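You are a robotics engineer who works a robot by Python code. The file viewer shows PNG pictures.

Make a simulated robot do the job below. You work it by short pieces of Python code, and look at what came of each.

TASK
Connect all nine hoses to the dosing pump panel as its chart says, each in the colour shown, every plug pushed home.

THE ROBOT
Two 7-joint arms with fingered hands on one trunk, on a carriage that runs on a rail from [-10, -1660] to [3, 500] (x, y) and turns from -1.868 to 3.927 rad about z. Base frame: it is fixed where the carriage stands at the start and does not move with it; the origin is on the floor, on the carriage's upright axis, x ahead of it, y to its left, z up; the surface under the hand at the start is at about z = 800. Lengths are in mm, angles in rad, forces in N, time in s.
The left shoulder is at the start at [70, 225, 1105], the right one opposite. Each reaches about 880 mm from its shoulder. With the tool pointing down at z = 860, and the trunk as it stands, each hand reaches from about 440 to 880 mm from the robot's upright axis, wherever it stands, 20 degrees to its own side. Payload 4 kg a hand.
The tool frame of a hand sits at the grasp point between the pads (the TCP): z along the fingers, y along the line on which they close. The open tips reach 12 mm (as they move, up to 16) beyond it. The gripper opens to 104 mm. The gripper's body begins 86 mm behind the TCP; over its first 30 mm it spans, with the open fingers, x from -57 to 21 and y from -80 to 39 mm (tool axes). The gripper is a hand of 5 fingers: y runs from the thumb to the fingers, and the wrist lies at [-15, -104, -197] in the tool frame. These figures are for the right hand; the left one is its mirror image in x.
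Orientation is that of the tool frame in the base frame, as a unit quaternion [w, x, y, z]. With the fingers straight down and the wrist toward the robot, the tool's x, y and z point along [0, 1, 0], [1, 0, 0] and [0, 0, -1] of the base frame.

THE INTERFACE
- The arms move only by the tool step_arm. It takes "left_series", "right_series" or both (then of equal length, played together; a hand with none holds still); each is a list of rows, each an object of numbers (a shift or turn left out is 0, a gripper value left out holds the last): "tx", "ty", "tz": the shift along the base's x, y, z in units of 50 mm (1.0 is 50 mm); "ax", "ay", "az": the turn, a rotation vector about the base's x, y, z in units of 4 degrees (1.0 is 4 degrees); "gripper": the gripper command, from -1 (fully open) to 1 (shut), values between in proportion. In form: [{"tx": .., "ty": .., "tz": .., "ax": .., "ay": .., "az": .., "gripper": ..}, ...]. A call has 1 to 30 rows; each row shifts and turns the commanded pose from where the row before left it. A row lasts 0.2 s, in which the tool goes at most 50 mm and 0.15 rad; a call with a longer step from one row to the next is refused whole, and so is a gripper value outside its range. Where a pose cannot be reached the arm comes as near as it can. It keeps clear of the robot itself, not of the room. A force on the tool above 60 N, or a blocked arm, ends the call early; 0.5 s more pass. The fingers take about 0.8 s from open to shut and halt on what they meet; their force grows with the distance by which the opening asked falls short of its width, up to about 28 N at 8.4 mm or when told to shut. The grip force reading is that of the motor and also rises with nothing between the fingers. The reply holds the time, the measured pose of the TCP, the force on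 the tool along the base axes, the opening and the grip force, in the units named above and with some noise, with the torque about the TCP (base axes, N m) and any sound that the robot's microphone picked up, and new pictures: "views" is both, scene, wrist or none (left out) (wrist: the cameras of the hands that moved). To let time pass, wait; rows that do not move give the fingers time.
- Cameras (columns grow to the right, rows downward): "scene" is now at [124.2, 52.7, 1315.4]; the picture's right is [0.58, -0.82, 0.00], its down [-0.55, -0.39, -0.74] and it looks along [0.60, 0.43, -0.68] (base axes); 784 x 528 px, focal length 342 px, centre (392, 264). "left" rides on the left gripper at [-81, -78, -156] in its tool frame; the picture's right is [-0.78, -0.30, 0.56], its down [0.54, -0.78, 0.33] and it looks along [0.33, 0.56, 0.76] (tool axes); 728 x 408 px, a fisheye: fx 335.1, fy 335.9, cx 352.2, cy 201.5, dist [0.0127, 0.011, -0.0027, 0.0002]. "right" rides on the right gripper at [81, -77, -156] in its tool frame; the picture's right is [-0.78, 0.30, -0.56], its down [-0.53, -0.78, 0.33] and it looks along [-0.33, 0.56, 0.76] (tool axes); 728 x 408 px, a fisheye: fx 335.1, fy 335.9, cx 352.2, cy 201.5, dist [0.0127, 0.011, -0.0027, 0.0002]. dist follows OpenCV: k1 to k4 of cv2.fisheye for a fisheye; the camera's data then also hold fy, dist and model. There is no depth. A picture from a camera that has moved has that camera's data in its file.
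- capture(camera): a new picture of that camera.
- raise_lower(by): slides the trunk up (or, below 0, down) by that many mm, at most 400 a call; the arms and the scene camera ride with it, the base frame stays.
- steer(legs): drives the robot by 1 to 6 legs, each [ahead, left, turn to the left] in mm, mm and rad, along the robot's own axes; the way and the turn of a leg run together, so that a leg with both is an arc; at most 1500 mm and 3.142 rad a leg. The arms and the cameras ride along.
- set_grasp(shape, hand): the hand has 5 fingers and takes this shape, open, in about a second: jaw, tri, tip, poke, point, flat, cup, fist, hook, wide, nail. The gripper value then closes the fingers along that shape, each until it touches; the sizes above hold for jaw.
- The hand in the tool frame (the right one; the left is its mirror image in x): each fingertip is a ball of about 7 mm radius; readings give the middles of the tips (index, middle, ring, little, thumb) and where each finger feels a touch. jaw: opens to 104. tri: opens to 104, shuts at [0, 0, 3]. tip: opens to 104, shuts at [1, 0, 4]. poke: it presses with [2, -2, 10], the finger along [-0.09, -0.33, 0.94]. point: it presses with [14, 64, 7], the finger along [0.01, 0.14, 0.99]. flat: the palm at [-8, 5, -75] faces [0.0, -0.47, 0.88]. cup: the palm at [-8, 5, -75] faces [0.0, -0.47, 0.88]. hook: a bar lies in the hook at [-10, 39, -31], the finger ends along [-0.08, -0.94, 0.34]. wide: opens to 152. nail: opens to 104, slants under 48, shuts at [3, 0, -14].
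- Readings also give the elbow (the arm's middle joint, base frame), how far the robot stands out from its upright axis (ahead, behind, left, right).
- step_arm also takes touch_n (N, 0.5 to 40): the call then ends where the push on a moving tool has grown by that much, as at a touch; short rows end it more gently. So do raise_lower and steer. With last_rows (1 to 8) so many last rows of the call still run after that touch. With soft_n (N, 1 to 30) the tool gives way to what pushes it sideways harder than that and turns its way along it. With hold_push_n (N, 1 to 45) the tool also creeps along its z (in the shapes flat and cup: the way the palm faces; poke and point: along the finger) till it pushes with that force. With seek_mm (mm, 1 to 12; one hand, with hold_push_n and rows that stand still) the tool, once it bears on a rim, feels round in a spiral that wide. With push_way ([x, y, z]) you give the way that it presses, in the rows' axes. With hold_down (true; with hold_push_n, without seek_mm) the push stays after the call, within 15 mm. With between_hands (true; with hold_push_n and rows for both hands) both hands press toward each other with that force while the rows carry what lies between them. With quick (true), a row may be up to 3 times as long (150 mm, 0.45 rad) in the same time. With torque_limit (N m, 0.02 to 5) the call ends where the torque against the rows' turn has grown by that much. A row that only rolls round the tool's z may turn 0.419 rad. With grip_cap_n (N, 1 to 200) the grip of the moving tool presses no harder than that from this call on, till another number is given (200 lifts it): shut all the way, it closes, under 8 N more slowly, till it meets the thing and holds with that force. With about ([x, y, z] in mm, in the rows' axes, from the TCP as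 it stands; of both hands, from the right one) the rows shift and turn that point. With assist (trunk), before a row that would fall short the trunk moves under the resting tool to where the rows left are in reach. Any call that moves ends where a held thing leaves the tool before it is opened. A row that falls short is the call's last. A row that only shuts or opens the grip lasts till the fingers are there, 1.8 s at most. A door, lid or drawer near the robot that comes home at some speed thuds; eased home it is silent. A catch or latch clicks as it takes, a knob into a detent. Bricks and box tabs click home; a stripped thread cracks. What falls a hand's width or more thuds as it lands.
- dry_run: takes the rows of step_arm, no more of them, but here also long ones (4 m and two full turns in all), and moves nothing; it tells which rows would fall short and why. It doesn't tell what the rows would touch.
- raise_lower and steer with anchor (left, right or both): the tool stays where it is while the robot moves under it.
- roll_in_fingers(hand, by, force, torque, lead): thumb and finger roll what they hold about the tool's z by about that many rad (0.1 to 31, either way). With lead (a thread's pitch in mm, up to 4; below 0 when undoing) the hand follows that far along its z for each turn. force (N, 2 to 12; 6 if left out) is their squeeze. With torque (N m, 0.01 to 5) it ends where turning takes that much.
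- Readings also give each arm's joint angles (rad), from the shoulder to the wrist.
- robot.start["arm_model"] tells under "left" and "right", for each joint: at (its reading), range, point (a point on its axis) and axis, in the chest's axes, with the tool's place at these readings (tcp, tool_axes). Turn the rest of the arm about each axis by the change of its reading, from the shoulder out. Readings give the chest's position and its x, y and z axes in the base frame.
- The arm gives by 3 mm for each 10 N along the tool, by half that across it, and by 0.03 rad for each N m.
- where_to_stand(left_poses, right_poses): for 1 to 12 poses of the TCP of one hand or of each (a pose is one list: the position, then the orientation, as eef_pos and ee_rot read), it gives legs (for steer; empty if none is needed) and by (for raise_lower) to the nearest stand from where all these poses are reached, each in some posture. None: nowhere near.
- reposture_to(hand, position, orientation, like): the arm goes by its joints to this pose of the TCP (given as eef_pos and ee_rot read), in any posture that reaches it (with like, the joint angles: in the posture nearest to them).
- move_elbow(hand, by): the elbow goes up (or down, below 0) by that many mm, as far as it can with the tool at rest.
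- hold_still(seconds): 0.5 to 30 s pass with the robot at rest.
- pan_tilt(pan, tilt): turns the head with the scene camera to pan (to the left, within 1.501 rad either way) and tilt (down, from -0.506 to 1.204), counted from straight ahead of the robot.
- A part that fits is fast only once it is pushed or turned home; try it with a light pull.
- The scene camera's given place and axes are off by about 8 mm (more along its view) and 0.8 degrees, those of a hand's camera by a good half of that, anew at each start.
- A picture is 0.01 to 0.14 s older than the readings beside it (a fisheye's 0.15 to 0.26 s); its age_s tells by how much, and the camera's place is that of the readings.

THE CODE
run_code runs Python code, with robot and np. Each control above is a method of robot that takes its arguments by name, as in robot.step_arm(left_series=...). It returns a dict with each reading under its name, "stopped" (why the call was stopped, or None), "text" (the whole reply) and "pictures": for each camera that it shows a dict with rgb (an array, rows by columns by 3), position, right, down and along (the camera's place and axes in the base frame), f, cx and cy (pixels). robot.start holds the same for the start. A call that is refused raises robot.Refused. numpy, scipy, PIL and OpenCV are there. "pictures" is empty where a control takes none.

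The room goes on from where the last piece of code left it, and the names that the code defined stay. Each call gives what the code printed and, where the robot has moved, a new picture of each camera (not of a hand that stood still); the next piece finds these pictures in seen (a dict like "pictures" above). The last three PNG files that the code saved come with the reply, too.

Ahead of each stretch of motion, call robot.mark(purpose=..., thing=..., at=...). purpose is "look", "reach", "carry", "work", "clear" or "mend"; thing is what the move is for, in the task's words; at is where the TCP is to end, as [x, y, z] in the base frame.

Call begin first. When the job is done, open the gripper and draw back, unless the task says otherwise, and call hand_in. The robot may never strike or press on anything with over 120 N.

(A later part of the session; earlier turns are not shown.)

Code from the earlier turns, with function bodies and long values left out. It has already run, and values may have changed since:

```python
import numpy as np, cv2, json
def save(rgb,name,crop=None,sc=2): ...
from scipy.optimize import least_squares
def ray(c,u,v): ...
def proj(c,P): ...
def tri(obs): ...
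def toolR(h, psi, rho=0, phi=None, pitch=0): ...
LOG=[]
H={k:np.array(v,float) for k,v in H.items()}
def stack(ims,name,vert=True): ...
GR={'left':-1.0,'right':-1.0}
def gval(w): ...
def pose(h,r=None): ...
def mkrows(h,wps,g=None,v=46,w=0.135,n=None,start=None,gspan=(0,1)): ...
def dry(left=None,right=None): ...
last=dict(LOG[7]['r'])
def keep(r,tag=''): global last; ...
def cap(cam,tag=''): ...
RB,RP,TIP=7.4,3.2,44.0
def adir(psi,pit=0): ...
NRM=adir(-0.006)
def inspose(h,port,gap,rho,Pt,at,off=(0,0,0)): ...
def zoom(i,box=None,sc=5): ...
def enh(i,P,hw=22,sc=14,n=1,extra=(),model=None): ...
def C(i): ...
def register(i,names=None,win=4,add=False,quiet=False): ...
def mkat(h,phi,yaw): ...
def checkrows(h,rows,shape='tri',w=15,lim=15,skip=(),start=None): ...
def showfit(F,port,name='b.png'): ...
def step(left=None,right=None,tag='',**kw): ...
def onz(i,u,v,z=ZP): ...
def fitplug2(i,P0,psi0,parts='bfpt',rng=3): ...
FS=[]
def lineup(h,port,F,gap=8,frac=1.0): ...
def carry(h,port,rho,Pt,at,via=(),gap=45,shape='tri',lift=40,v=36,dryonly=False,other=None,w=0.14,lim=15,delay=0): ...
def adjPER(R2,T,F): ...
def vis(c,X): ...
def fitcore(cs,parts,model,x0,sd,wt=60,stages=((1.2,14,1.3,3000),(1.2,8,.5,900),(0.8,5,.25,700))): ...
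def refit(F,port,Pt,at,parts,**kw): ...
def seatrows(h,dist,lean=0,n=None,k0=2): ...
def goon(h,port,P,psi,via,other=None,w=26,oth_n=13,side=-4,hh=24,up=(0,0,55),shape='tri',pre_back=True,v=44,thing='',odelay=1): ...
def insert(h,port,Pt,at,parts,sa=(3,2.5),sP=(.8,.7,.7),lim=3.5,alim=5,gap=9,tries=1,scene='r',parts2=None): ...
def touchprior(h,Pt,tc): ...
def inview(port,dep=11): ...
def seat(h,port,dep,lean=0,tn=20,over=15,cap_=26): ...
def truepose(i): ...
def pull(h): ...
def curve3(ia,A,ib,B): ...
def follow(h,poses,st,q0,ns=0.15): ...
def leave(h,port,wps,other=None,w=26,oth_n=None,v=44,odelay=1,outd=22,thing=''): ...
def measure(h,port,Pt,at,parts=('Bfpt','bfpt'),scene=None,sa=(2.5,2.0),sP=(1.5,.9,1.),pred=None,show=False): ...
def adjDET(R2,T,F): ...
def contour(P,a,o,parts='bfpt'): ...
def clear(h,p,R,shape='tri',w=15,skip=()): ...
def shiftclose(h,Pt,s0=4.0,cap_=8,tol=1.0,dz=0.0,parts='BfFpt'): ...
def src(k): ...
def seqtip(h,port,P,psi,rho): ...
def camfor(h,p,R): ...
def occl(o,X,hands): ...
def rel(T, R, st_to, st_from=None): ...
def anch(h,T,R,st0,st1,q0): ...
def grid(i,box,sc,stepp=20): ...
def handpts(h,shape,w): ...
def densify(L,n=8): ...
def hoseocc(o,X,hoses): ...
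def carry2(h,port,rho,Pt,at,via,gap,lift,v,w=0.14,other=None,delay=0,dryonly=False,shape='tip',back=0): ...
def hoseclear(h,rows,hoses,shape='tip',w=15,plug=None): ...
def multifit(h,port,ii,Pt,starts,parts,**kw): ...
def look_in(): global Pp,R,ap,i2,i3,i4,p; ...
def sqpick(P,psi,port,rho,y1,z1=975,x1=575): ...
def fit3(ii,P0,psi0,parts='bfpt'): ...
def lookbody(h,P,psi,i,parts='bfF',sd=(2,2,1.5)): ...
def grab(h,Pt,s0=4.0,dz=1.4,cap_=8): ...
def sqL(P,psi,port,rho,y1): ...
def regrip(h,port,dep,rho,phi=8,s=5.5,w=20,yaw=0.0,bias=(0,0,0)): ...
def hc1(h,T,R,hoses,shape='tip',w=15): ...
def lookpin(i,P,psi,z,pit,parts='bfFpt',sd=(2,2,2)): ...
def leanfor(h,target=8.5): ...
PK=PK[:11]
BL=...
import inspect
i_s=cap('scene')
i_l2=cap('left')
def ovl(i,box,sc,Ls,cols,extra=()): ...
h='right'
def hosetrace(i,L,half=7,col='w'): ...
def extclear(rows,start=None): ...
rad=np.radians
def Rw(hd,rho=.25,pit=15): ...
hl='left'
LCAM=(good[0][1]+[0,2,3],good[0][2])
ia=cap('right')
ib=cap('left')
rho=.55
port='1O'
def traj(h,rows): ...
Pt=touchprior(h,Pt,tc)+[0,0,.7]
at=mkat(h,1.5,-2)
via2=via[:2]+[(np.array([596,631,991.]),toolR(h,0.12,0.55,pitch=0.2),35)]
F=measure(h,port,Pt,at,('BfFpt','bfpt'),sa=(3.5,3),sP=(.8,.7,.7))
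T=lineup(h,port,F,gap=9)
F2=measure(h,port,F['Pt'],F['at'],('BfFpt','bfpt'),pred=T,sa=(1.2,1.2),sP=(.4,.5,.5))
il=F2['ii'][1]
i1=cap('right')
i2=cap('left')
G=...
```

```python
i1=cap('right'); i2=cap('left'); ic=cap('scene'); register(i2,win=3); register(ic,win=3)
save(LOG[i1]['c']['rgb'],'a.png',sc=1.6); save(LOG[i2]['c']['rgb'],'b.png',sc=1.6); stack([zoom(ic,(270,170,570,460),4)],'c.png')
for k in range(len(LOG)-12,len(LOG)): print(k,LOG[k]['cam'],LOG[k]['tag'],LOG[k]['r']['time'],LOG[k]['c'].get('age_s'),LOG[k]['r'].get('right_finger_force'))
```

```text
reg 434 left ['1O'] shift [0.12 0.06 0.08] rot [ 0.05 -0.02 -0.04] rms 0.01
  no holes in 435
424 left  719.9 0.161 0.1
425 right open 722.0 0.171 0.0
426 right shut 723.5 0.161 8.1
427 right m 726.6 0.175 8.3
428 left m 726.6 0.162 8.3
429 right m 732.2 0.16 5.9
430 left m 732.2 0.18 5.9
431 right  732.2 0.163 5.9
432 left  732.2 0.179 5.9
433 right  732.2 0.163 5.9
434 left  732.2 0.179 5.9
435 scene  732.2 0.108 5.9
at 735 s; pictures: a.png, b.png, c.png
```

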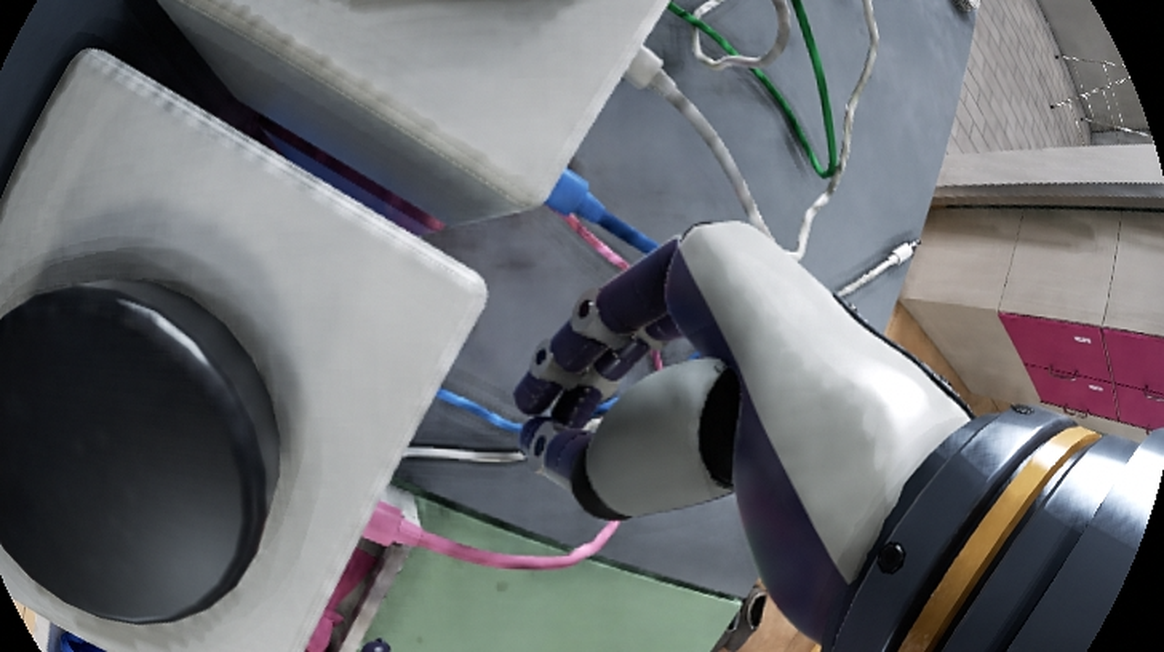

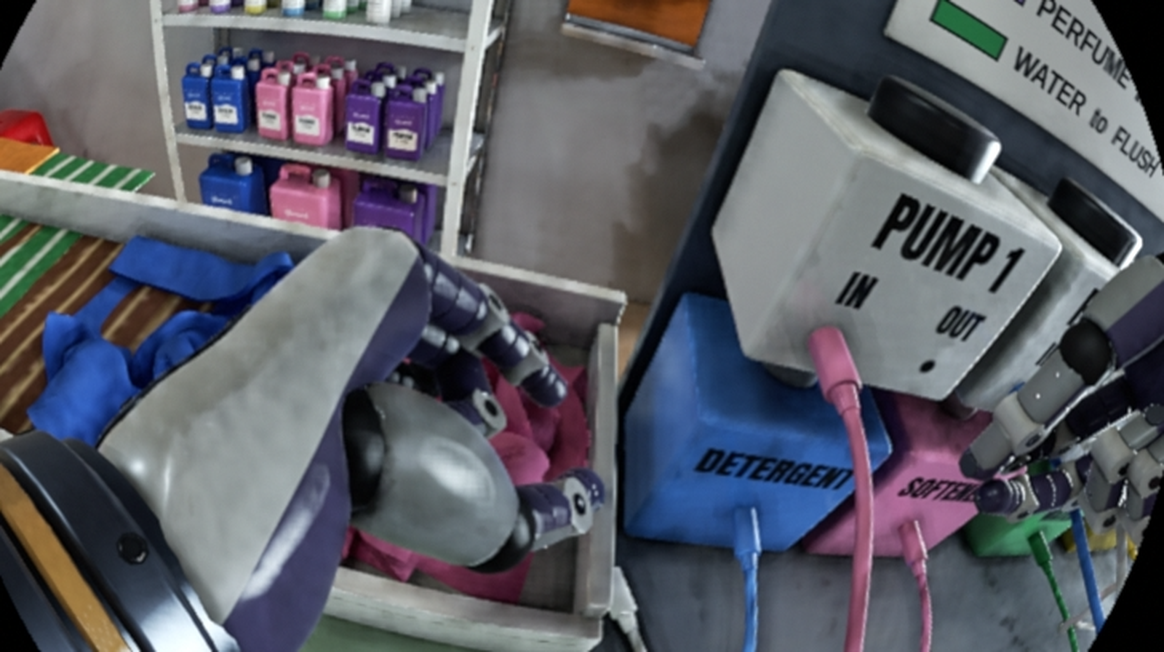

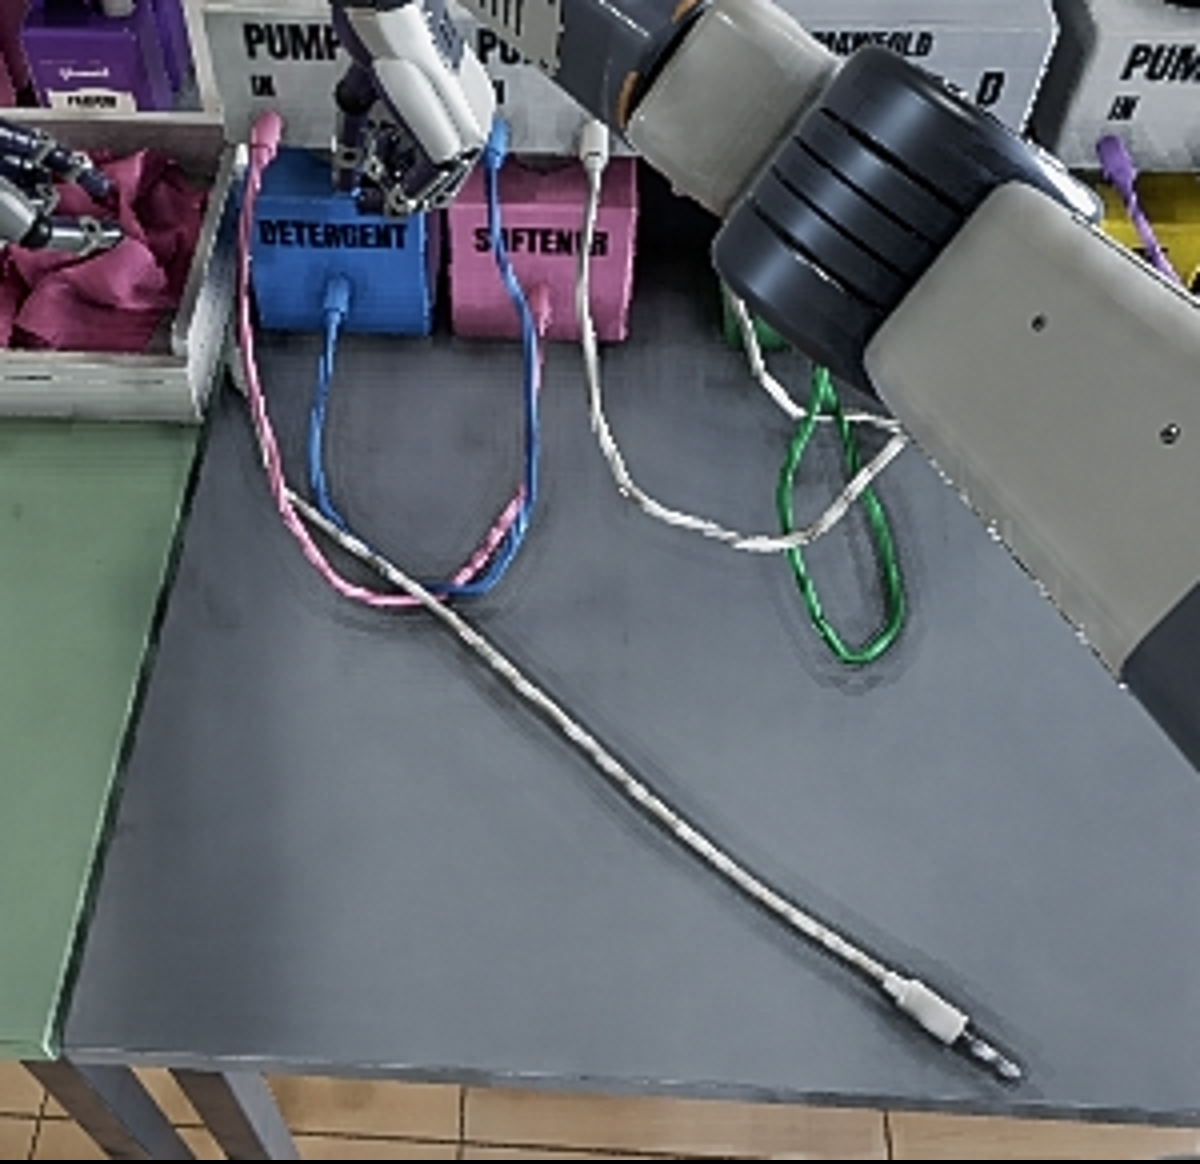

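```python
prev=None
for k,e in enumerate(LOG):
    if k<150: continue
    r_=e['r']; hh=e['cam']
    if hh=='scene' or e['tag'] not in('m','shut'): continue
    if r_.get(hh+'_finger_force',0)<1 or r_[hh+'_shape']!='tri': continue
    t_=r_.get(hh+'_touch'); ft=r_[hh+'_fingertips']; p_,R_=pose(hh,r_)
    if t_ is None: continue
    print(k,hh[0],e['tag'],r_['time'],np.round(p_).astype(int),'rho %.2f'%np.arcsin(-R_[2,1]),'gf',r_[hh+'_finger_force'],'w',r_[hh+'_gripper_width'],'dz',[None if t_[j] is None else round(t_[j][2]-ft[j][2],1) for j in (0,1,4)],'tz',[None if t_[j] is None else t_[j][2] for j in (0,1,4)],'ty',[None if t_[j] is None else t_[j][1] for j in (0,1,4)])
```

```text
176 r shut 318.7 [646 640 812] rho 0.00 gf 8.2 w 10.2 dz [0.7, 1.8, 0.9] tz [5.4, 4.8, 3.5] ty [5.1, 5.6, -8.7]
177 r m 323.7 [677  56 986] rho 0.85 gf 8.3 w 10.1 dz [0.6, 0.8, 2.2] tz [4.4, 4.9, 5.0] ty [4.3, 6.4, -8.9]
179 r m 325.1 [715  57 991] rho 0.84 gf 7.7 w 10.1 dz [0.5, 0.7, 0.9] tz [4.3, 4.8, 3.6] ty [5.4, 5.8, -9.0]
181 r m 327.6 [717  56 989] rho 0.84 gf 7.8 w 9.7 dz [0.9, 1.2, 1.2] tz [4.7, 5.3, 3.9] ty [5.0, 5.5, -8.5]
183 r m 330.4 [682  56 987] rho 0.84 gf 7.9 w 10.2 dz [0.9, 2.0, 1.3] tz [4.7, 5.0, 4.0] ty [4.8, 5.2, -9.2]
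186 r m 331.5 [712  55 988] rho 0.85 gf 7.3 w 12.0 dz [0.3, 1.8, 2.6] tz [4.1, 5.0, 3.6] ty [6.8, 5.7, -9.9]
198 r shut 353.7 [600 523 812] rho 0.00 gf 7.7 w 12.1 dz [0.6, 3.5, 1.8] tz [4.5, 6.9, 4.3] ty [8.1, 8.9, -6.5]
199 r m 357.2 [672 270 998] rho 0.85 gf 8.0 w 10.1 dz [0.6, -0.2, 1.2] tz [4.5, 4.3, 4.2] ty [6.7, 6.6, -7.1]
202 r m 358.5 [716 270 997] rho 0.85 gf 7.8 w 10.1 dz [-0.2, -0.3, 0.5] tz [3.7, 4.2, 3.5] ty [6.9, 7.4, -6.4]
205 r m 359.3 [712 271 999] rho 0.85 gf 8.0 w 9.8 dz [1.2, -0.7, -0.3] tz [5.1, 3.8, 4.1] ty [6.5, 7.3, -7.6]
218 r shut 383.2 [568 648 812] rho 0.01 gf 8.3 w 11.3 dz [1.2, 2.6, 1.3] tz [4.1, 6.6, 4.6] ty [8.0, 8.2, -6.4]
219 r m 388.2 [673 660 853] rho 0.02 gf 5.6 w 9.8 dz [-0.6, 1.1, 0.5] tz [4.0, 5.1, 3.9] ty [7.6, 7.0, -7.3]
222 r m 388.2 [673 660 853] rho 0.02 gf 5.6 w 9.8 dz [-0.6, 1.1, 0.5] tz [4.0, 5.1, 3.9] ty [7.6, 7.0, -7.3]
229 r shut 408.2 [696 686 811] rho 0.01 gf 7.9 w 11.4 dz [0.8, 3.6, 1.3] tz [4.6, 6.7, 4.2] ty [6.9, 7.7, -8.8]
230 r m 409.9 [681 658 853] rho 0.02 gf 8.7 w 8.7 dz [0.3, 1.2, 0.9] tz [5.0, 5.2, 3.8] ty [6.3, 6.2, -7.6]
232 r m 412.2 [715 658 853] rho 0.01 gf 7.7 w 9.9 dz [0.1, 1.6, 0.4] tz [3.8, 5.6, 3.3] ty [6.5, 6.2, -8.8]
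234 r m 415.2 [718 660 851] rho 0.01 gf 8.2 w 10.0 dz [0.6, 2.7, 1.2] tz [4.3, 5.1, 3.9] ty [5.1, 6.1, -9.5]
262 l shut 471.2 [543 327 812] rho 0.01 gf 8.2 w 11.5 dz [0.6, 3.2, 0.0] tz [5.2, 6.5, 3.5] ty [8.2, 9.0, -6.9]
263 l m 474.4 [679 556 987] rho 0.85 gf 8.1 w 9.9 dz [1.1, -0.3, 0.2] tz [4.5, 4.1, 3.7] ty [7.8, 8.1, -7.0]
266 l m 475.6 [715 560 992] rho 0.85 gf 8.1 w 9.9 dz [2.1, 1.3, 0.5] tz [5.5, 5.7, 4.0] ty [7.7, 7.3, -6.8]
279 l m 499.9 [678   3 987] rho 0.50 gf 8.7 w 6.9 dz [0.1, 0.1, 1.6] tz [4.2, 3.9, 4.5] ty [6.2, 6.6, -8.0]
281 l m 501.2 [712   2 992] rho 0.50 gf 8.1 w 7.0 dz [-0.1, 1.4, 2.1] tz [4.0, 5.2, 5.0] ty [5.9, 8.1, -7.9]
331 r shut 567.9 [445 738 812] rho 0.00 gf 8.4 w 11.0 dz [0.8, 2.1, -0.2] tz [4.8, 5.9, 2.8] ty [6.6, 9.1, -8.2]
332 r m 571.8 [679 343 957] rho 0.30 gf 8.3 w 9.8 dz [-0.7, 1.5, 1.3] tz [3.5, 4.1, 4.3] ty [5.6, 6.6, -8.3]
334 r m 573.1 [711 345 957] rho 0.31 gf 8.0 w 9.8 dz [0.1, 1.9, 1.0] tz [4.3, 4.5, 4.0] ty [5.7, 7.0, -7.9]
343 r shut 590.9 [379 609 812] rho 0.00 gf 8.6 w 7.1 dz [0.6, 1.7, 0.3] tz [5.9, 5.5, 3.9] ty [5.5, 7.1, -7.7]
344 r m 594.6 [680 685 987] rho 0.95 gf 8.6 w 7.5 dz [-0.3, -0.2, 1.1] tz [5.0, 3.6, 4.0] ty [6.3, 7.2, -7.5]
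347 r m 596.5 [717 685 987] rho 0.95 gf 8.0 w 7.5 dz [0.5, 0.2, 0.9] tz [5.8, 4.0, 3.8] ty [6.5, 6.7, -8.6]
358 l shut 619.1 [408  61 813] rho 0.01 gf 8.2 w 13.1 dz [1.0, 3.8, 0.4] tz [5.0, 6.8, 3.7] ty [7.1, 7.8, -8.0]
359 l m 622.9 [678 326 998] rho 0.75 gf 8.0 w 12.3 dz [0.1, -0.4, 0.9] tz [4.1, 4.1, 2.9] ty [7.3, 7.0, -7.7]
361 l m 624.8 [716 324 998] rho 0.75 gf 7.9 w 11.9 dz [0.0, -0.1, 1.1] tz [4.0, 4.6, 3.1] ty [5.9, 7.1, -8.4]
384 r shut 674.4 [402 614 812] rho 0.01 gf 8.6 w 9.2 dz [1.5, 2.5, -0.2] tz [4.8, 6.8, 2.8] ty [6.8, 9.2, -7.5]
385 r m 678.7 [680 492 990] rho 0.58 gf 7.7 w 8.9 dz [1.5, 0.5, 1.1] tz [4.8, 4.6, 4.1] ty [6.8, 7.8, -6.7]
387 r m 679.9 [714 493 990] rho 0.58 gf 8.0 w 9.1 dz [1.1, 0.9, 0.8] tz [4.4, 5.0, 3.8] ty [6.6, 8.1, -7.1]
392 r shut 695.0 [330 596 813] rho 0.01 gf 8.2 w 12.1 dz [1.6, 3.2, 1.2] tz [5.6, 6.3, 2.9] ty [6.8, 8.8, -8.7]
393 r m 698.5 [678 624 988] rho 0.56 gf 8.0 w 9.5 dz [1.6, 0.9, 1.9] tz [5.9, 4.3, 4.4] ty [4.9, 7.0, -9.3]
395 r m 700.2 [716 628 989] rho 0.55 gf 5.7 w 8.4 dz [0.9, 0.4, 2.0] tz [5.2, 4.2, 4.5] ty [5.2, 5.7, -8.8]
397 r m 703.5 [717 624 988] rho 0.55 gf 8.0 w 0.1 dz [2.3, 1.0, 2.5] tz [5.2, 4.2, 4.5] ty [5.2, 5.7, -8.8]
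426 r shut 723.5 [512 795 811] rho 0.00 gf 8.1 w 11.4 dz [0.2, 2.7, 0.7] tz [4.7, 5.9, 3.7] ty [6.7, 8.1, -7.2]
427 r m 726.6 [661 628 988] rho 0.55 gf 8.3 w 10.7 dz [0.2, 0.2, 0.6] tz [4.8, 3.3, 3.6] ty [5.5, 8.2, -8.0]
429 r m 732.2 [714 626 990] rho 0.54 gf 5.9 w 9.9 dz [0.2, 2.9, 1.2] tz [4.8, 6.0, 4.2] ty [6.3, 6.9, -6.6]
at 735 s; pictures: none, as the robot has not moved
```

```python
import re
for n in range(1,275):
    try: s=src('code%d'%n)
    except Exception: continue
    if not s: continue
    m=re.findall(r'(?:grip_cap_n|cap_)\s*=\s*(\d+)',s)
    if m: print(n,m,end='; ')
print(); print({k:H[k].round(1) for k in('1I','1O','2I','2O','A','B','C')},TIP)
for rh in (.55,.7,.78,.85,.95):
    o=[]
    for g_ in (9,-11,-30):
        T_,R_=inspose(h,'1O',g_,rh,np.array([3.5,-.5,5]),mkat(h,1.5,-3)); c_=clear(h,T_,R_,'tri',11); o.append((c_['2I'],hc1(h,T_,R_,[np.vstack([H['2I']-NRM*40,BL])],'tri',11)))
    print(rh,o)
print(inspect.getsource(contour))
```

```text
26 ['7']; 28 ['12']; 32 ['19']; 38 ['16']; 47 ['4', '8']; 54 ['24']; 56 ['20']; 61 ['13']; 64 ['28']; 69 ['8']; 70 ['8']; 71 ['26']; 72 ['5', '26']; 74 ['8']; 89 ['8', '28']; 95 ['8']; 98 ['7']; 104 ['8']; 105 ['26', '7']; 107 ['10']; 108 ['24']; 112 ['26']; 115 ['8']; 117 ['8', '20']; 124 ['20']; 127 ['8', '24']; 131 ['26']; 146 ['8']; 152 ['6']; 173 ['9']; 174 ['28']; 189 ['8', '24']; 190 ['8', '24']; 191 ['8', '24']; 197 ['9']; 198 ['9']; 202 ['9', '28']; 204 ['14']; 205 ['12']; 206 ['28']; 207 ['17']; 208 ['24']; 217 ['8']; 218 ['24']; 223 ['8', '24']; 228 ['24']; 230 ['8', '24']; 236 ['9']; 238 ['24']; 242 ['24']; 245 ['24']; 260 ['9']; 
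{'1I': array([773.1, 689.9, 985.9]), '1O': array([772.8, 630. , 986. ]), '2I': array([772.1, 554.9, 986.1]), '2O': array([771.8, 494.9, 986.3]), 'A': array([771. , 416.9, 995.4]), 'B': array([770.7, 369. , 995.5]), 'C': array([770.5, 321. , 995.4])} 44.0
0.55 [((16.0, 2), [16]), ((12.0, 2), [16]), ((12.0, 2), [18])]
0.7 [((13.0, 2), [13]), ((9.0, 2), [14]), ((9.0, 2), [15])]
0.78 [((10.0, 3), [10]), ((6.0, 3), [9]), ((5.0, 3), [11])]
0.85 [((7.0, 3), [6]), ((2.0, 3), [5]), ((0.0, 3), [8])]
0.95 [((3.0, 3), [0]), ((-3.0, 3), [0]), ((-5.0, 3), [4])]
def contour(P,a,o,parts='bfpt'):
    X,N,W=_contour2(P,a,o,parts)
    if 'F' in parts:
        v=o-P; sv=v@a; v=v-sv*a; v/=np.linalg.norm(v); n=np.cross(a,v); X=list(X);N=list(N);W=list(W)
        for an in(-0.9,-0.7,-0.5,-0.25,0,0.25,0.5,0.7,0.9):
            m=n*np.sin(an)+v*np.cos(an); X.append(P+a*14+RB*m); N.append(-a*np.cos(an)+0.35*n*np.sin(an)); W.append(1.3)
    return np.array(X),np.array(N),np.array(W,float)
at 735 s; pictures: none, as the robot has not moved
```

```python
stack([grid(i2,(340,320,440,408),7),grid(ic,(310,235,410,335),7)],'a.png',False); stack([grid(i1,(230,220,400,320),6)],'b.png')
a_=onz(ic,270+932/4-.4,170+1008/4-.4); b_=onz(ic,270+1018/4-.4,170+1075/4-.4); PR,psR,s_=fitplug2(ic,a_,np.arctan2(*(b_-a_)[1::-1]),rng=4); print(PR,np.degrees(psR),s_,'tip',PR+adir(psR)*TIP)
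print([onz(ic,270+u/4-.4,170+v/4-.4,804).round() for u,v in ((880,978),(780,908),(680,825),(580,740),(520,685),(470,635))])
print(tri([(C(i2),618/1.6-.2,596/1.6-.2),(C(ic),270+236/4-.4,170+372/4-.4)]))
```

```text
[337.7  325.98 807.9 ] -127.24411688149888 0.698900609657851 tip [311.07 290.96 807.9 ]
[array([353., 347., 804.]), array([385., 393., 804.]), array([426., 441., 804.]), array([472., 494., 804.]), array([504., 528., 804.]), array([535., 558., 804.])]
(array([727.02, 726.97, 811.73]), [array([-1.4,  1.4]), array([ 0.4, -0.5])])
at 735 s; pictures: a.png, b.png
```

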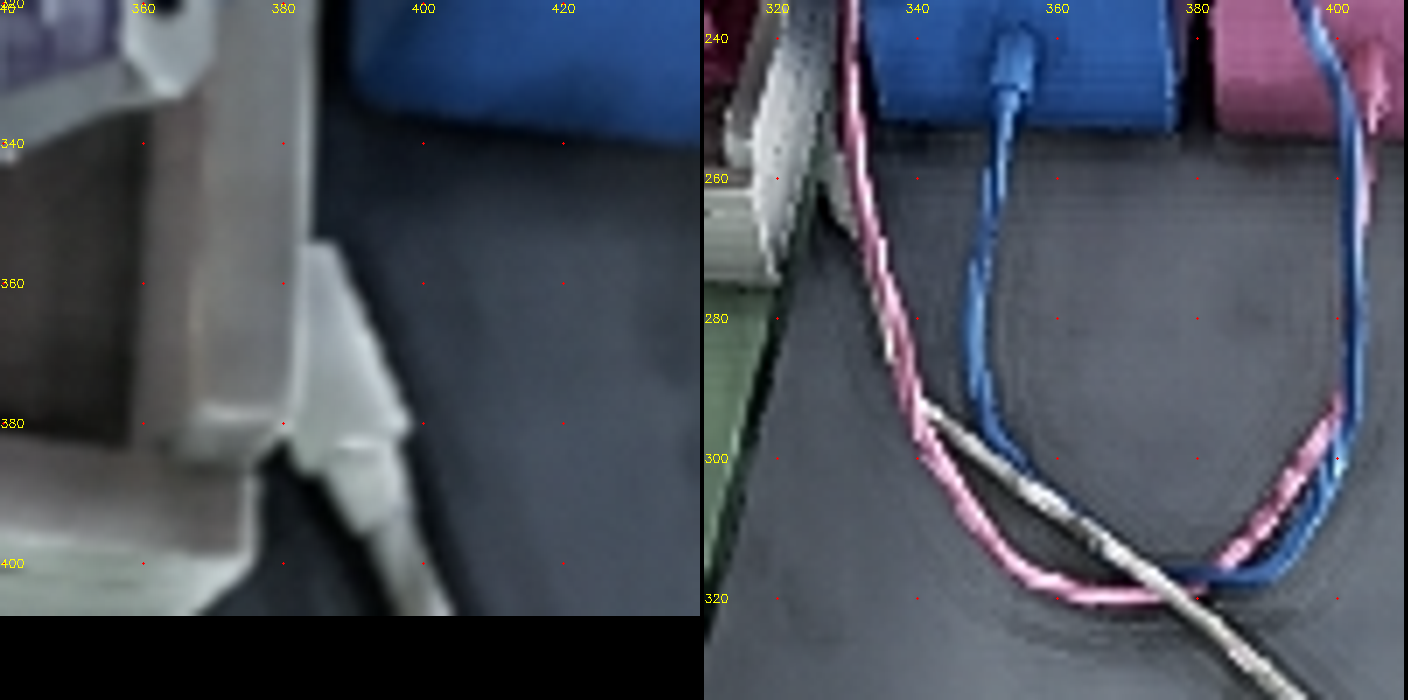

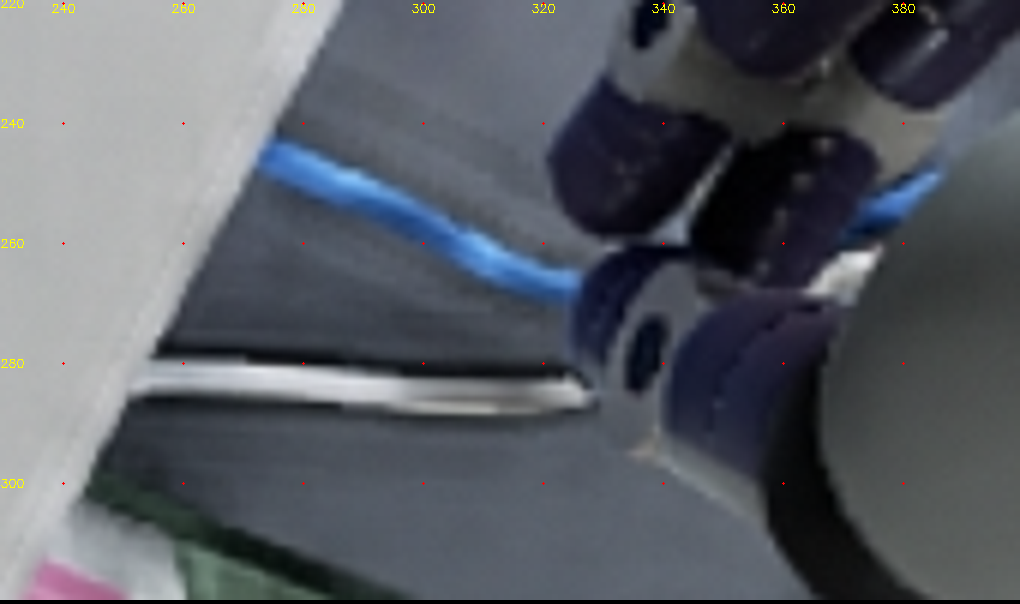

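```python
print('cloth',[onz(k,u,v,802).round() for k in (i_s,) for u,v in ((222,296),(238,310),(247,345),(248,382),(226,392))])
print('hose z815',[onz(ic,u,v,815).round() for u,v in ((342,293),(350,300),(358,306),(366,312),(374,318),(382,324))])
print('blue',[onz(ic,u,v,806).round() for u,v in ((349,290),(352,299),(358,304))])
Wn=np.array([(715,724,806),(680,706,805),(640,680,808),(612,645,812),(595,622,816),(556,578,822),(520,545,808)],float)
for Qc in ((602,632,815),(592,620,817),(580,605,819)):
    for rh in (.3,.45,.55):
        Rq=toolR(h,rad(48),rh,rad(4),rad(-2)); print(Qc,rh,hc1(h,np.array(Qc,float),Rq,[PK,BL[:7]],'tri',20),round((np.array(Qc)[2]+handpts(h,'tri',20)[:,:3]@Rq[2]-handpts(h,'tri',20)[:,3]).min(),1))
```

```text
cloth [array([610., 981., 802.]), array([571., 926., 802.]), array([479., 872., 802.]), array([395., 842., 802.]), array([372., 880., 802.])]
hose z815 [array([623., 676., 815.]), array([603., 653., 815.]), array([586., 632., 815.]), array([570., 611., 815.]), array([554., 590., 815.]), array([539., 570., 815.])]
blue [array([640., 662., 806.]), array([613., 650., 806.]), array([598., 634., 806.])]
(602, 632, 815) 0.3 [1, 37] 799.2
(602, 632, 815) 0.45 [8, 37] 797.0
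(602, 632, 815) 0.55 [14, 35] 795.7
(592, 620, 817) 0.3 [4, 23] 801.2
(592, 620, 817) 0.45 [13, 22] 799.0
(592, 620, 817) 0.55 [17, 19] 797.7
(580, 605, 819) 0.3 [8, 5] 803.2
(580, 605, 819) 0.45 [12, 5] 801.0
(580, 605, 819) 0.55 [11, 1] 799.7
at 735 s; pictures: none, as the robot has not moved
```

```python
r=keep(robot.capture(camera='scene')); print(last['time'],pose('right')[0],pose('left')[0],GR)
pl0,Rl0=pose('left',LOG[i_l2]['r']); LFAR=(pl0+[0,22,8],Rl0)
Rq=toolR(h,rad(42),0.25,rad(4),rad(3))
wp=[(np.array([668,626,968.]),toolR(h,rad(10),0.42,pitch=0.1),35),(np.array([618,615,900.]),toolR(h,rad(34),0.33,pitch=0.08),30),(np.array([602,620,860.]),Rq)]
rows=mkrows(h,wp,g=gval(22),gspan=(.2,.9),v=32); checkrows(h,rows,'tri',22,lim=25); print(hoseclear(h,rows,[PK,BL],'tri',22))
lr=mkrows(hl,[LFAR],n=len(rows)); print(len(lr),len(rows)); checkrows(hl,lr,'tip',24,lim=60)
print([l for l in dry(left=lr,right=rows)['text'].split('\n') if 'fingertips' not in l] if len(lr)==len(rows) else 'len')
```

```text
732.2 [714.5 626.5 990.4] [730.3 791.9 953.9] {'left': 0.5192307692307692, 'right': 1.0}
  rows 9 ['every row is in reach'] near: {'2I': (13.0, 2, 0)}
[[37 37 36 36 33 32 26 18 14]
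 [15 15 15 19 19 20 20 23 25]]
9 9
  rows 9 ['every row is in reach'] near: {}
['every row is in reach']
at 735 s; pictures: scene, right
```

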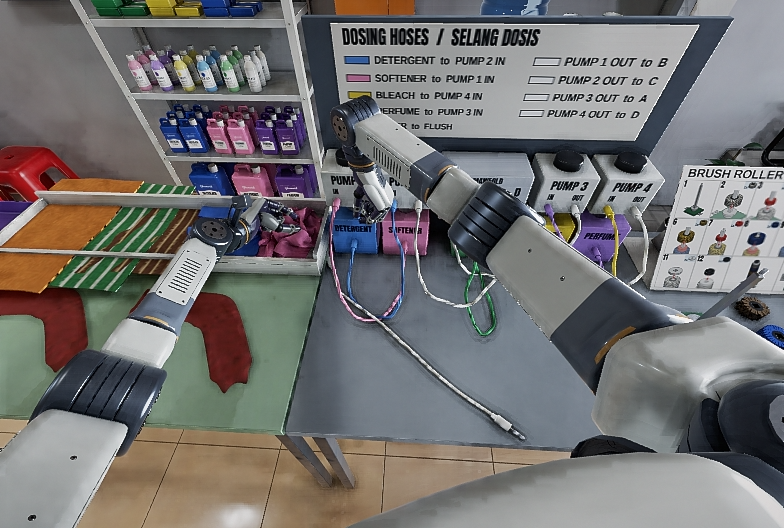

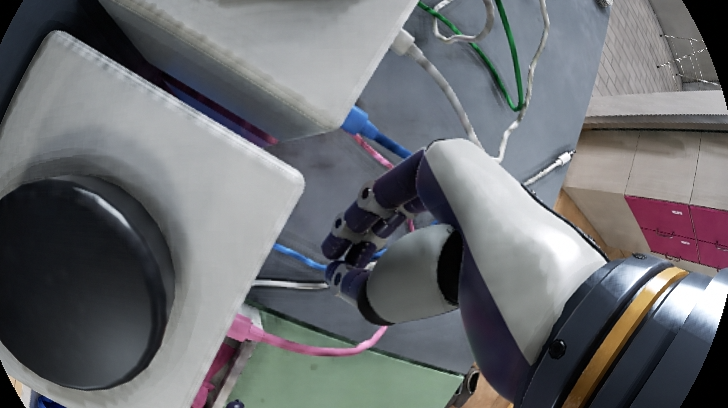

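```python
isc0=cap('scene'); register(isc0,win=3,quiet=True)
robot.mark(purpose="mend",thing="white hose whose plug slipped",at=[595.,622.,817.])
r=step(left=lr,right=rows); ia=cap('right'); ib=cap('left'); register(ia,win=6); register(ib,win=4)
stack([grid(ia,(100,130,520,408),3)],'a.png'); stack([grid(ib,(480,200,700,408),4),grid(isc0,(310,235,410,345),7)],'b.png',False)
```

```text
no holes in 437
left t 736.0 p [730.4, 791.7, 953.6] F [-0.2, -0.1, 0.1] T [-0.02, 0.01, -0.02] w 24.0 gf 0.0 q [ 0.99  0.06 -0.74  0.57  1.51 -0.49  0.  ] elb [246.7, 851.8, 1114.3] stop: stopped in row 1 (right hand): the held thing left the tool; the commanded pose is now the measured one
    ["left joints allow a turn about the tool's z of: [0.0, 0.0]", "right joints allow a turn about the tool's z of: [0.349, -2.269]", 'stopped in row 1 (right hand): the held thing left the tool; the commanded pose is now the measured one']
right t 736.0 p [714.6, 626.7, 990.4] F [0.0, -1.3, -0.5] T [-0.03, -0.02, 0.0] w 0.0 gf 7.4 q [ 1.23  0.18 -0.86  0.72  0.82 -1.8   2.41] elb [471.4, 404.4, 1187.1] stop: stopped in row 1 (right hand): the held thing left the tool; the commanded pose is now the measured one
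    ["left joints allow a turn about the tool's z of: [0.0, 0.0]", "right joints allow a turn about the tool's z of: [0.349, -2.269]", 'stopped in row 1 (right hand): the held thing left the tool; the commanded pose is now the measured one']
Traceback (most recent call last):
  File "code287", line 3, in <module>
    r=step(left=lr,right=rows); ia=cap('right'); ib=cap('left'); register(ia,win=6); register(ib,win=4)
  File "code76", line 6, in step
    if r['stopped'] and 'left the tool' in r['stopped']: raise Lost(r['stopped'])
                                                         ^^^^^^^^^^^^^^^^^^^^^^^^
Lost: stopped in row 1 (right hand): the held thing left the tool; the commanded pose is now the measured one
at 736 s; pictures: scene
```

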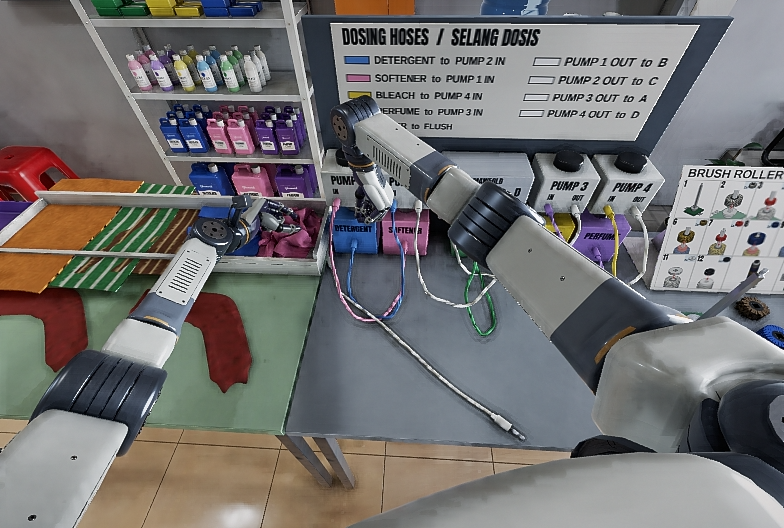

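```python
GR['right']=1.0
rows=mkrows(h,wp,g=gval(22),gspan=(.2,.9),v=32); lr=mkrows(hl,[LFAR],n=len(rows))
robot.mark(purpose="mend",thing="white hose whose plug slipped",at=[595.,622.,817.])
r=step(left=lr,right=rows); ia=cap('right'); ib=cap('left'); register(ia,win=6); register(ib,win=4)
stack([grid(ia,(100,130,520,408),3)],'a.png'); stack([grid(ib,(480,200,700,408),4),grid(isc0,(310,235,410,345),7)],'b.png',False)
```

```text
left t 738.3 p [499.4, 944.6, 1073.5] F [-0.8, 0.3, -0.2] T [0.0, -0.01, -0.05] w 24.0 gf 0.1 q [ 0.9   0.91 -0.81  1.71  1.13 -0.99  0.89] elb [41.3, 1043.5, 1161.4] stop: None
    ["left joints allow a turn about the tool's z of: [2.269, -2.793]", "right joints allow a turn about the tool's z of: [1.396, -1.745]"]
right t 738.3 p [602.5, 621.5, 860.7] F [-0.2, -0.1, 0.6] T [-0.02, 0.02, 0.01] w 20.9 gf 0.1 q [ 0.93  0.35 -1.22  1.35  0.57 -1.66  2.17] elb [441.1, 332.3, 1098.4] stop: None
    ["left joints allow a turn about the tool's z of: [2.269, -2.793]", "right joints allow a turn about the tool's z of: [1.396, -1.745]"]
  no holes in 438
  reg 439 left ['1O'] shift [-0.29 -0.6   0.29] rot [-0.01  0.56  0.16] rms 0.05
at 738 s; pictures: scene, right, left, a.png, b.png
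```

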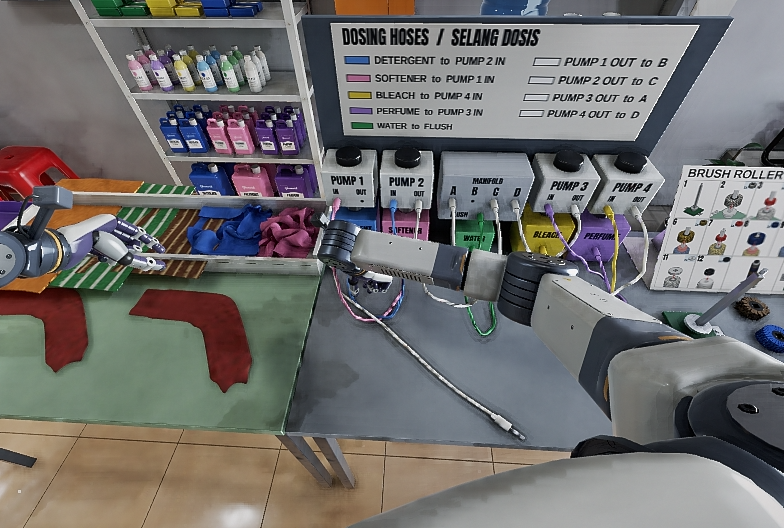

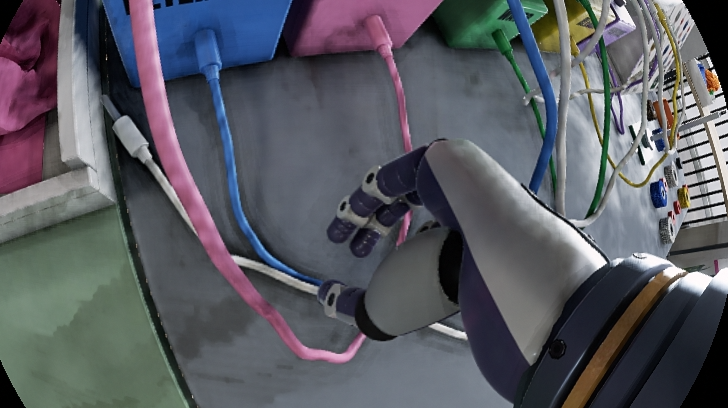

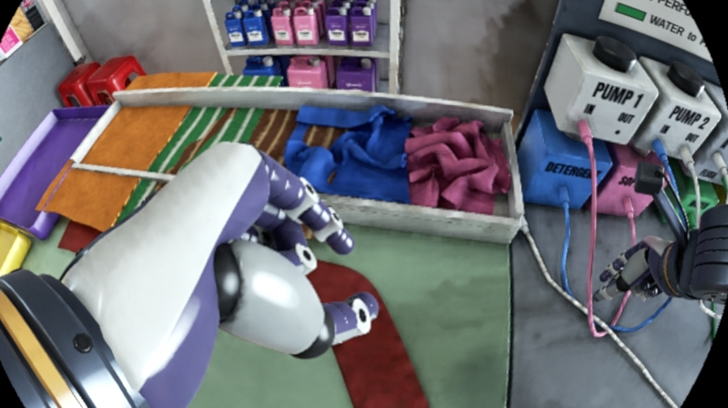

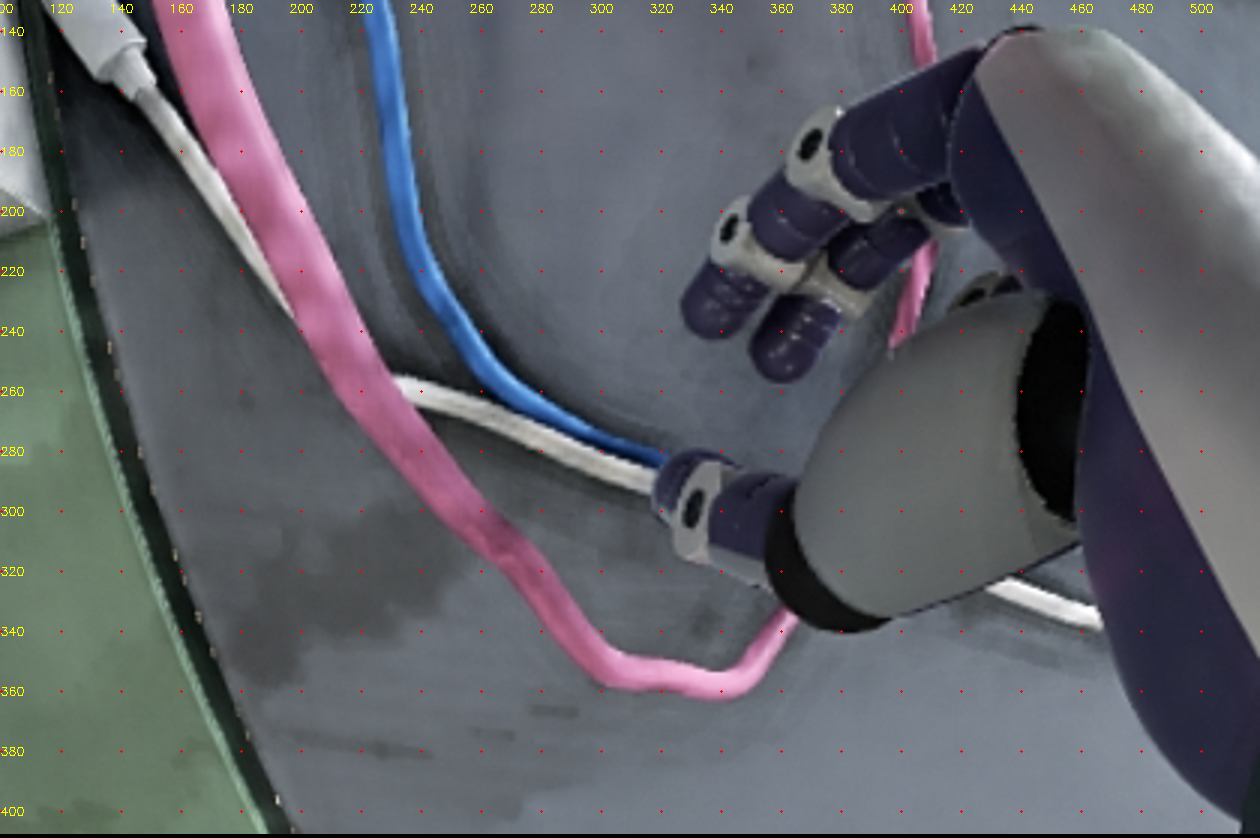

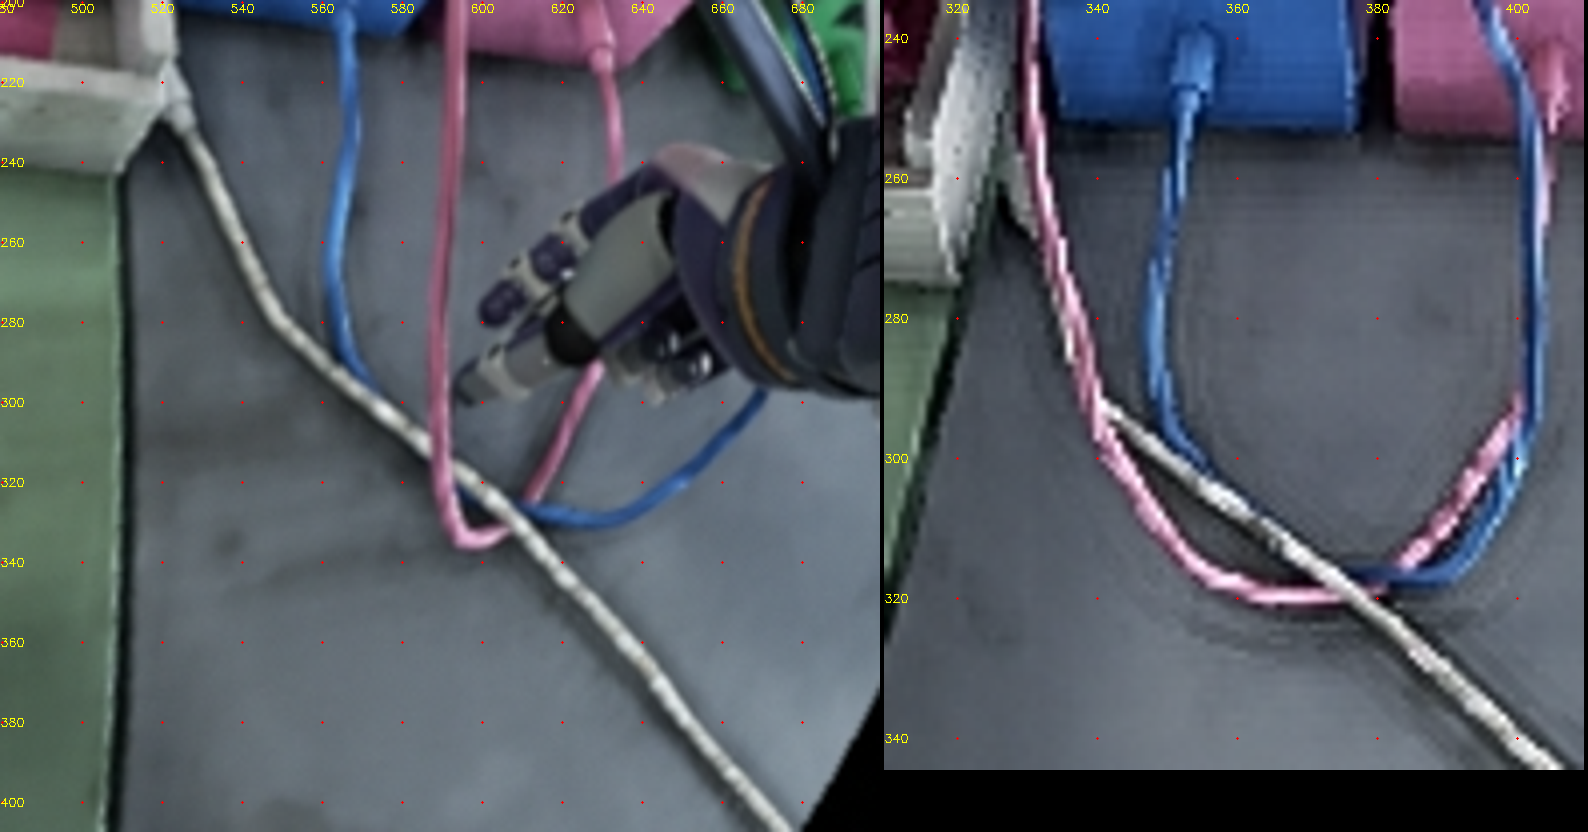

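```python
def poly(pts): 
    pts=np.array(pts,float); return np.vstack([np.linspace(pts[k],pts[k+1],40,endpoint=False) for k in range(len(pts)-1)]+[pts[-1:]])
def dpoly(u,L): 
    d=np.linalg.norm(L-u,axis=1); k=min(max(d.argmin(),1),len(L)-2); t=L[k+1]-L[k-1]; t/=np.linalg.norm(t); return (u-L[k])@np.array([-t[1],t[0]])
def along(i0,pts,views,z0=812):
    o=[]
    for u in pts:
        c0,d0=ray(C(i0),*u); f=lambda z:[dpoly(proj(C(i),c0+d0*(z[0]-c0[2])/d0[2]),L) for i,L in views]
        s=least_squares(f,[z0]); o.append(np.r_[c0+d0*(s.x[0]-c0[2])/d0[2],s.fun])
    return np.array(o)
a2=lambda P_:np.array(P_)/3+[100,130]-.33; b2=lambda P_:np.array(P_)/4+[480,200]-.37; s2=lambda P_:(np.array(P_)-[884,0])/7+[310,235]-.43
WA=a2([(400,386),(450,402),(500,420),(550,440),(600,462),(645,480)]); WB=b2([(185,125),(230,215),(272,310),(310,350),(350,382),(420,440),(470,478),(520,524),(570,582),(640,660),(720,762)]); WS=s2([(1102,407),(1150,442),(1215,490),(1290,545),(1350,590),(1420,650),(1490,712),(1555,765)])
print(np.round(along(ia,WA,[(ib,poly(WB)),(isc0,poly(WS))]),1))
print(np.round(along(ib,poly(WB)[160:400:20],[(isc0,poly(WS))]),1))
BA=a2([(400,200),(430,275),(470,350),(510,392),(560,420),(610,443),(655,458)]); BB=b2([(345,40),(350,130),(335,240),(335,310),(350,360),(375,390),(420,445),(470,497),(530,510),(600,520),(650,505),(700,470),(760,400)]); BS=s2([(1180,120),(1162,240),(1155,350),(1165,420),(1195,460),(1260,515),(1350,578),(1440,580),(1490,520),(1530,440)])
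print(np.round(along(ia,BA,[(ib,poly(BB)),(isc0,poly(BS))]),1))
print(np.round(along(ib,poly(BB)[280:440:20],[(isc0,poly(BS))]),1))
PA=a2([(200,30),(260,200),(340,340),(420,450),(500,540),(560,620),(610,672),(680,678),(730,688),(790,618)]); PB=b2([(452,0),(445,200),(437,330),(440,450),(450,520),(470,542),(500,535),(535,490),(575,400)]); PS=s2([(1030,20),(1040,200),(1070,320),(1100,430),(1150,520),(1210,578),(1280,597),(1350,595),(1400,565),(1510,410)])
print(np.round(along(ia,PA,[(ib,poly(PB)),(isc0,poly(PS))],z0=870),1))
P_,ps_,s_=fitplug2(ia,onz(ia,131,137),rad(22),rng=4); print(P_,np.degrees(ps_),s_)
```

```text
[[627.1 676.5 805.5  -0.    0. ]
 [619.9 666.5 803.6  -0.1   0.2]
 [612.1 656.8 804.8  -0.1   0.2]
 [603.8 647.5 806.8  -0.1   0.2]
 [595.  638.6 809.7  -0.1   0.3]
 [587.4 630.4 811.8  -0.2   0.4]]
[[609.2 651.  803.2   0. ]
 [597.7 637.3 805.    0. ]
 [586.2 623.5 807.    0. ]
 [577.8 615.2 810.9   0. ]
 [569.4 607.1 814.8   0. ]
 [560.9 595.7 814.3   0. ]
 [552.2 584.5 814.2   0. ]
 [541.9 570.8 811.    0. ]
 [531.3 557.2 808.3   0. ]
 [516.  539.9 807.5  -0. ]
 [500.7 519.9 804.3  -0. ]
 [480.9 489.  793.2   0. ]]
[[663.8 665.4 829.6   0.5   1. ]
 [647.7 663.1 820.3   0.    0.1]
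 [629.6 658.9 811.7   0.    0.1]
 [617.5 652.6 807.   -0.1   0.2]
 [607.4 643.5 806.2  -0.    0. ]
 [597.9 633.7 805.2  -0.2   0.5]
 [590.1 623.7 802.2  -0.3   0.7]]
[[569.7 589.8 790.    1.3]
 [562.6 586.9 805.7   0.2]
 [557.7 578.6 813.8  -0. ]
 [554.1 566.3 820.   -0. ]
 [550.2 554.3 826.5  -0. ]
 [550.1 550.  836.6  -0. ]
 [549.9 545.6 846.4  -0. ]
 [553.9 539.3 854.8  -0. ]]
[[658.2 691.5 956.8   0.1   0.9]
 [644.1 690.2 947.5   0.1   1.2]
 [630.3 686.7 935.6   0.    0.3]
 [616.4 681.9 921.8  -0.   -0.4]
 [600.5 675.2 903.9  -0.   -0.6]
 [583.7 670.1 890.9  -0.    0.1]
 [569.6 664.6 880.3  -0.    0.2]
 [555.4 649.3 857.4   0.2  -0.7]
 [544.  637.7 844.7  -0.2   0.6]
 [544.3 611.9 821.6  -0.4   0.5]]
[733.03 725.93 807.9 ] 23.385731167626904 0.5914391722883464
at 738 s; pictures: none, as the robot has not moved
```

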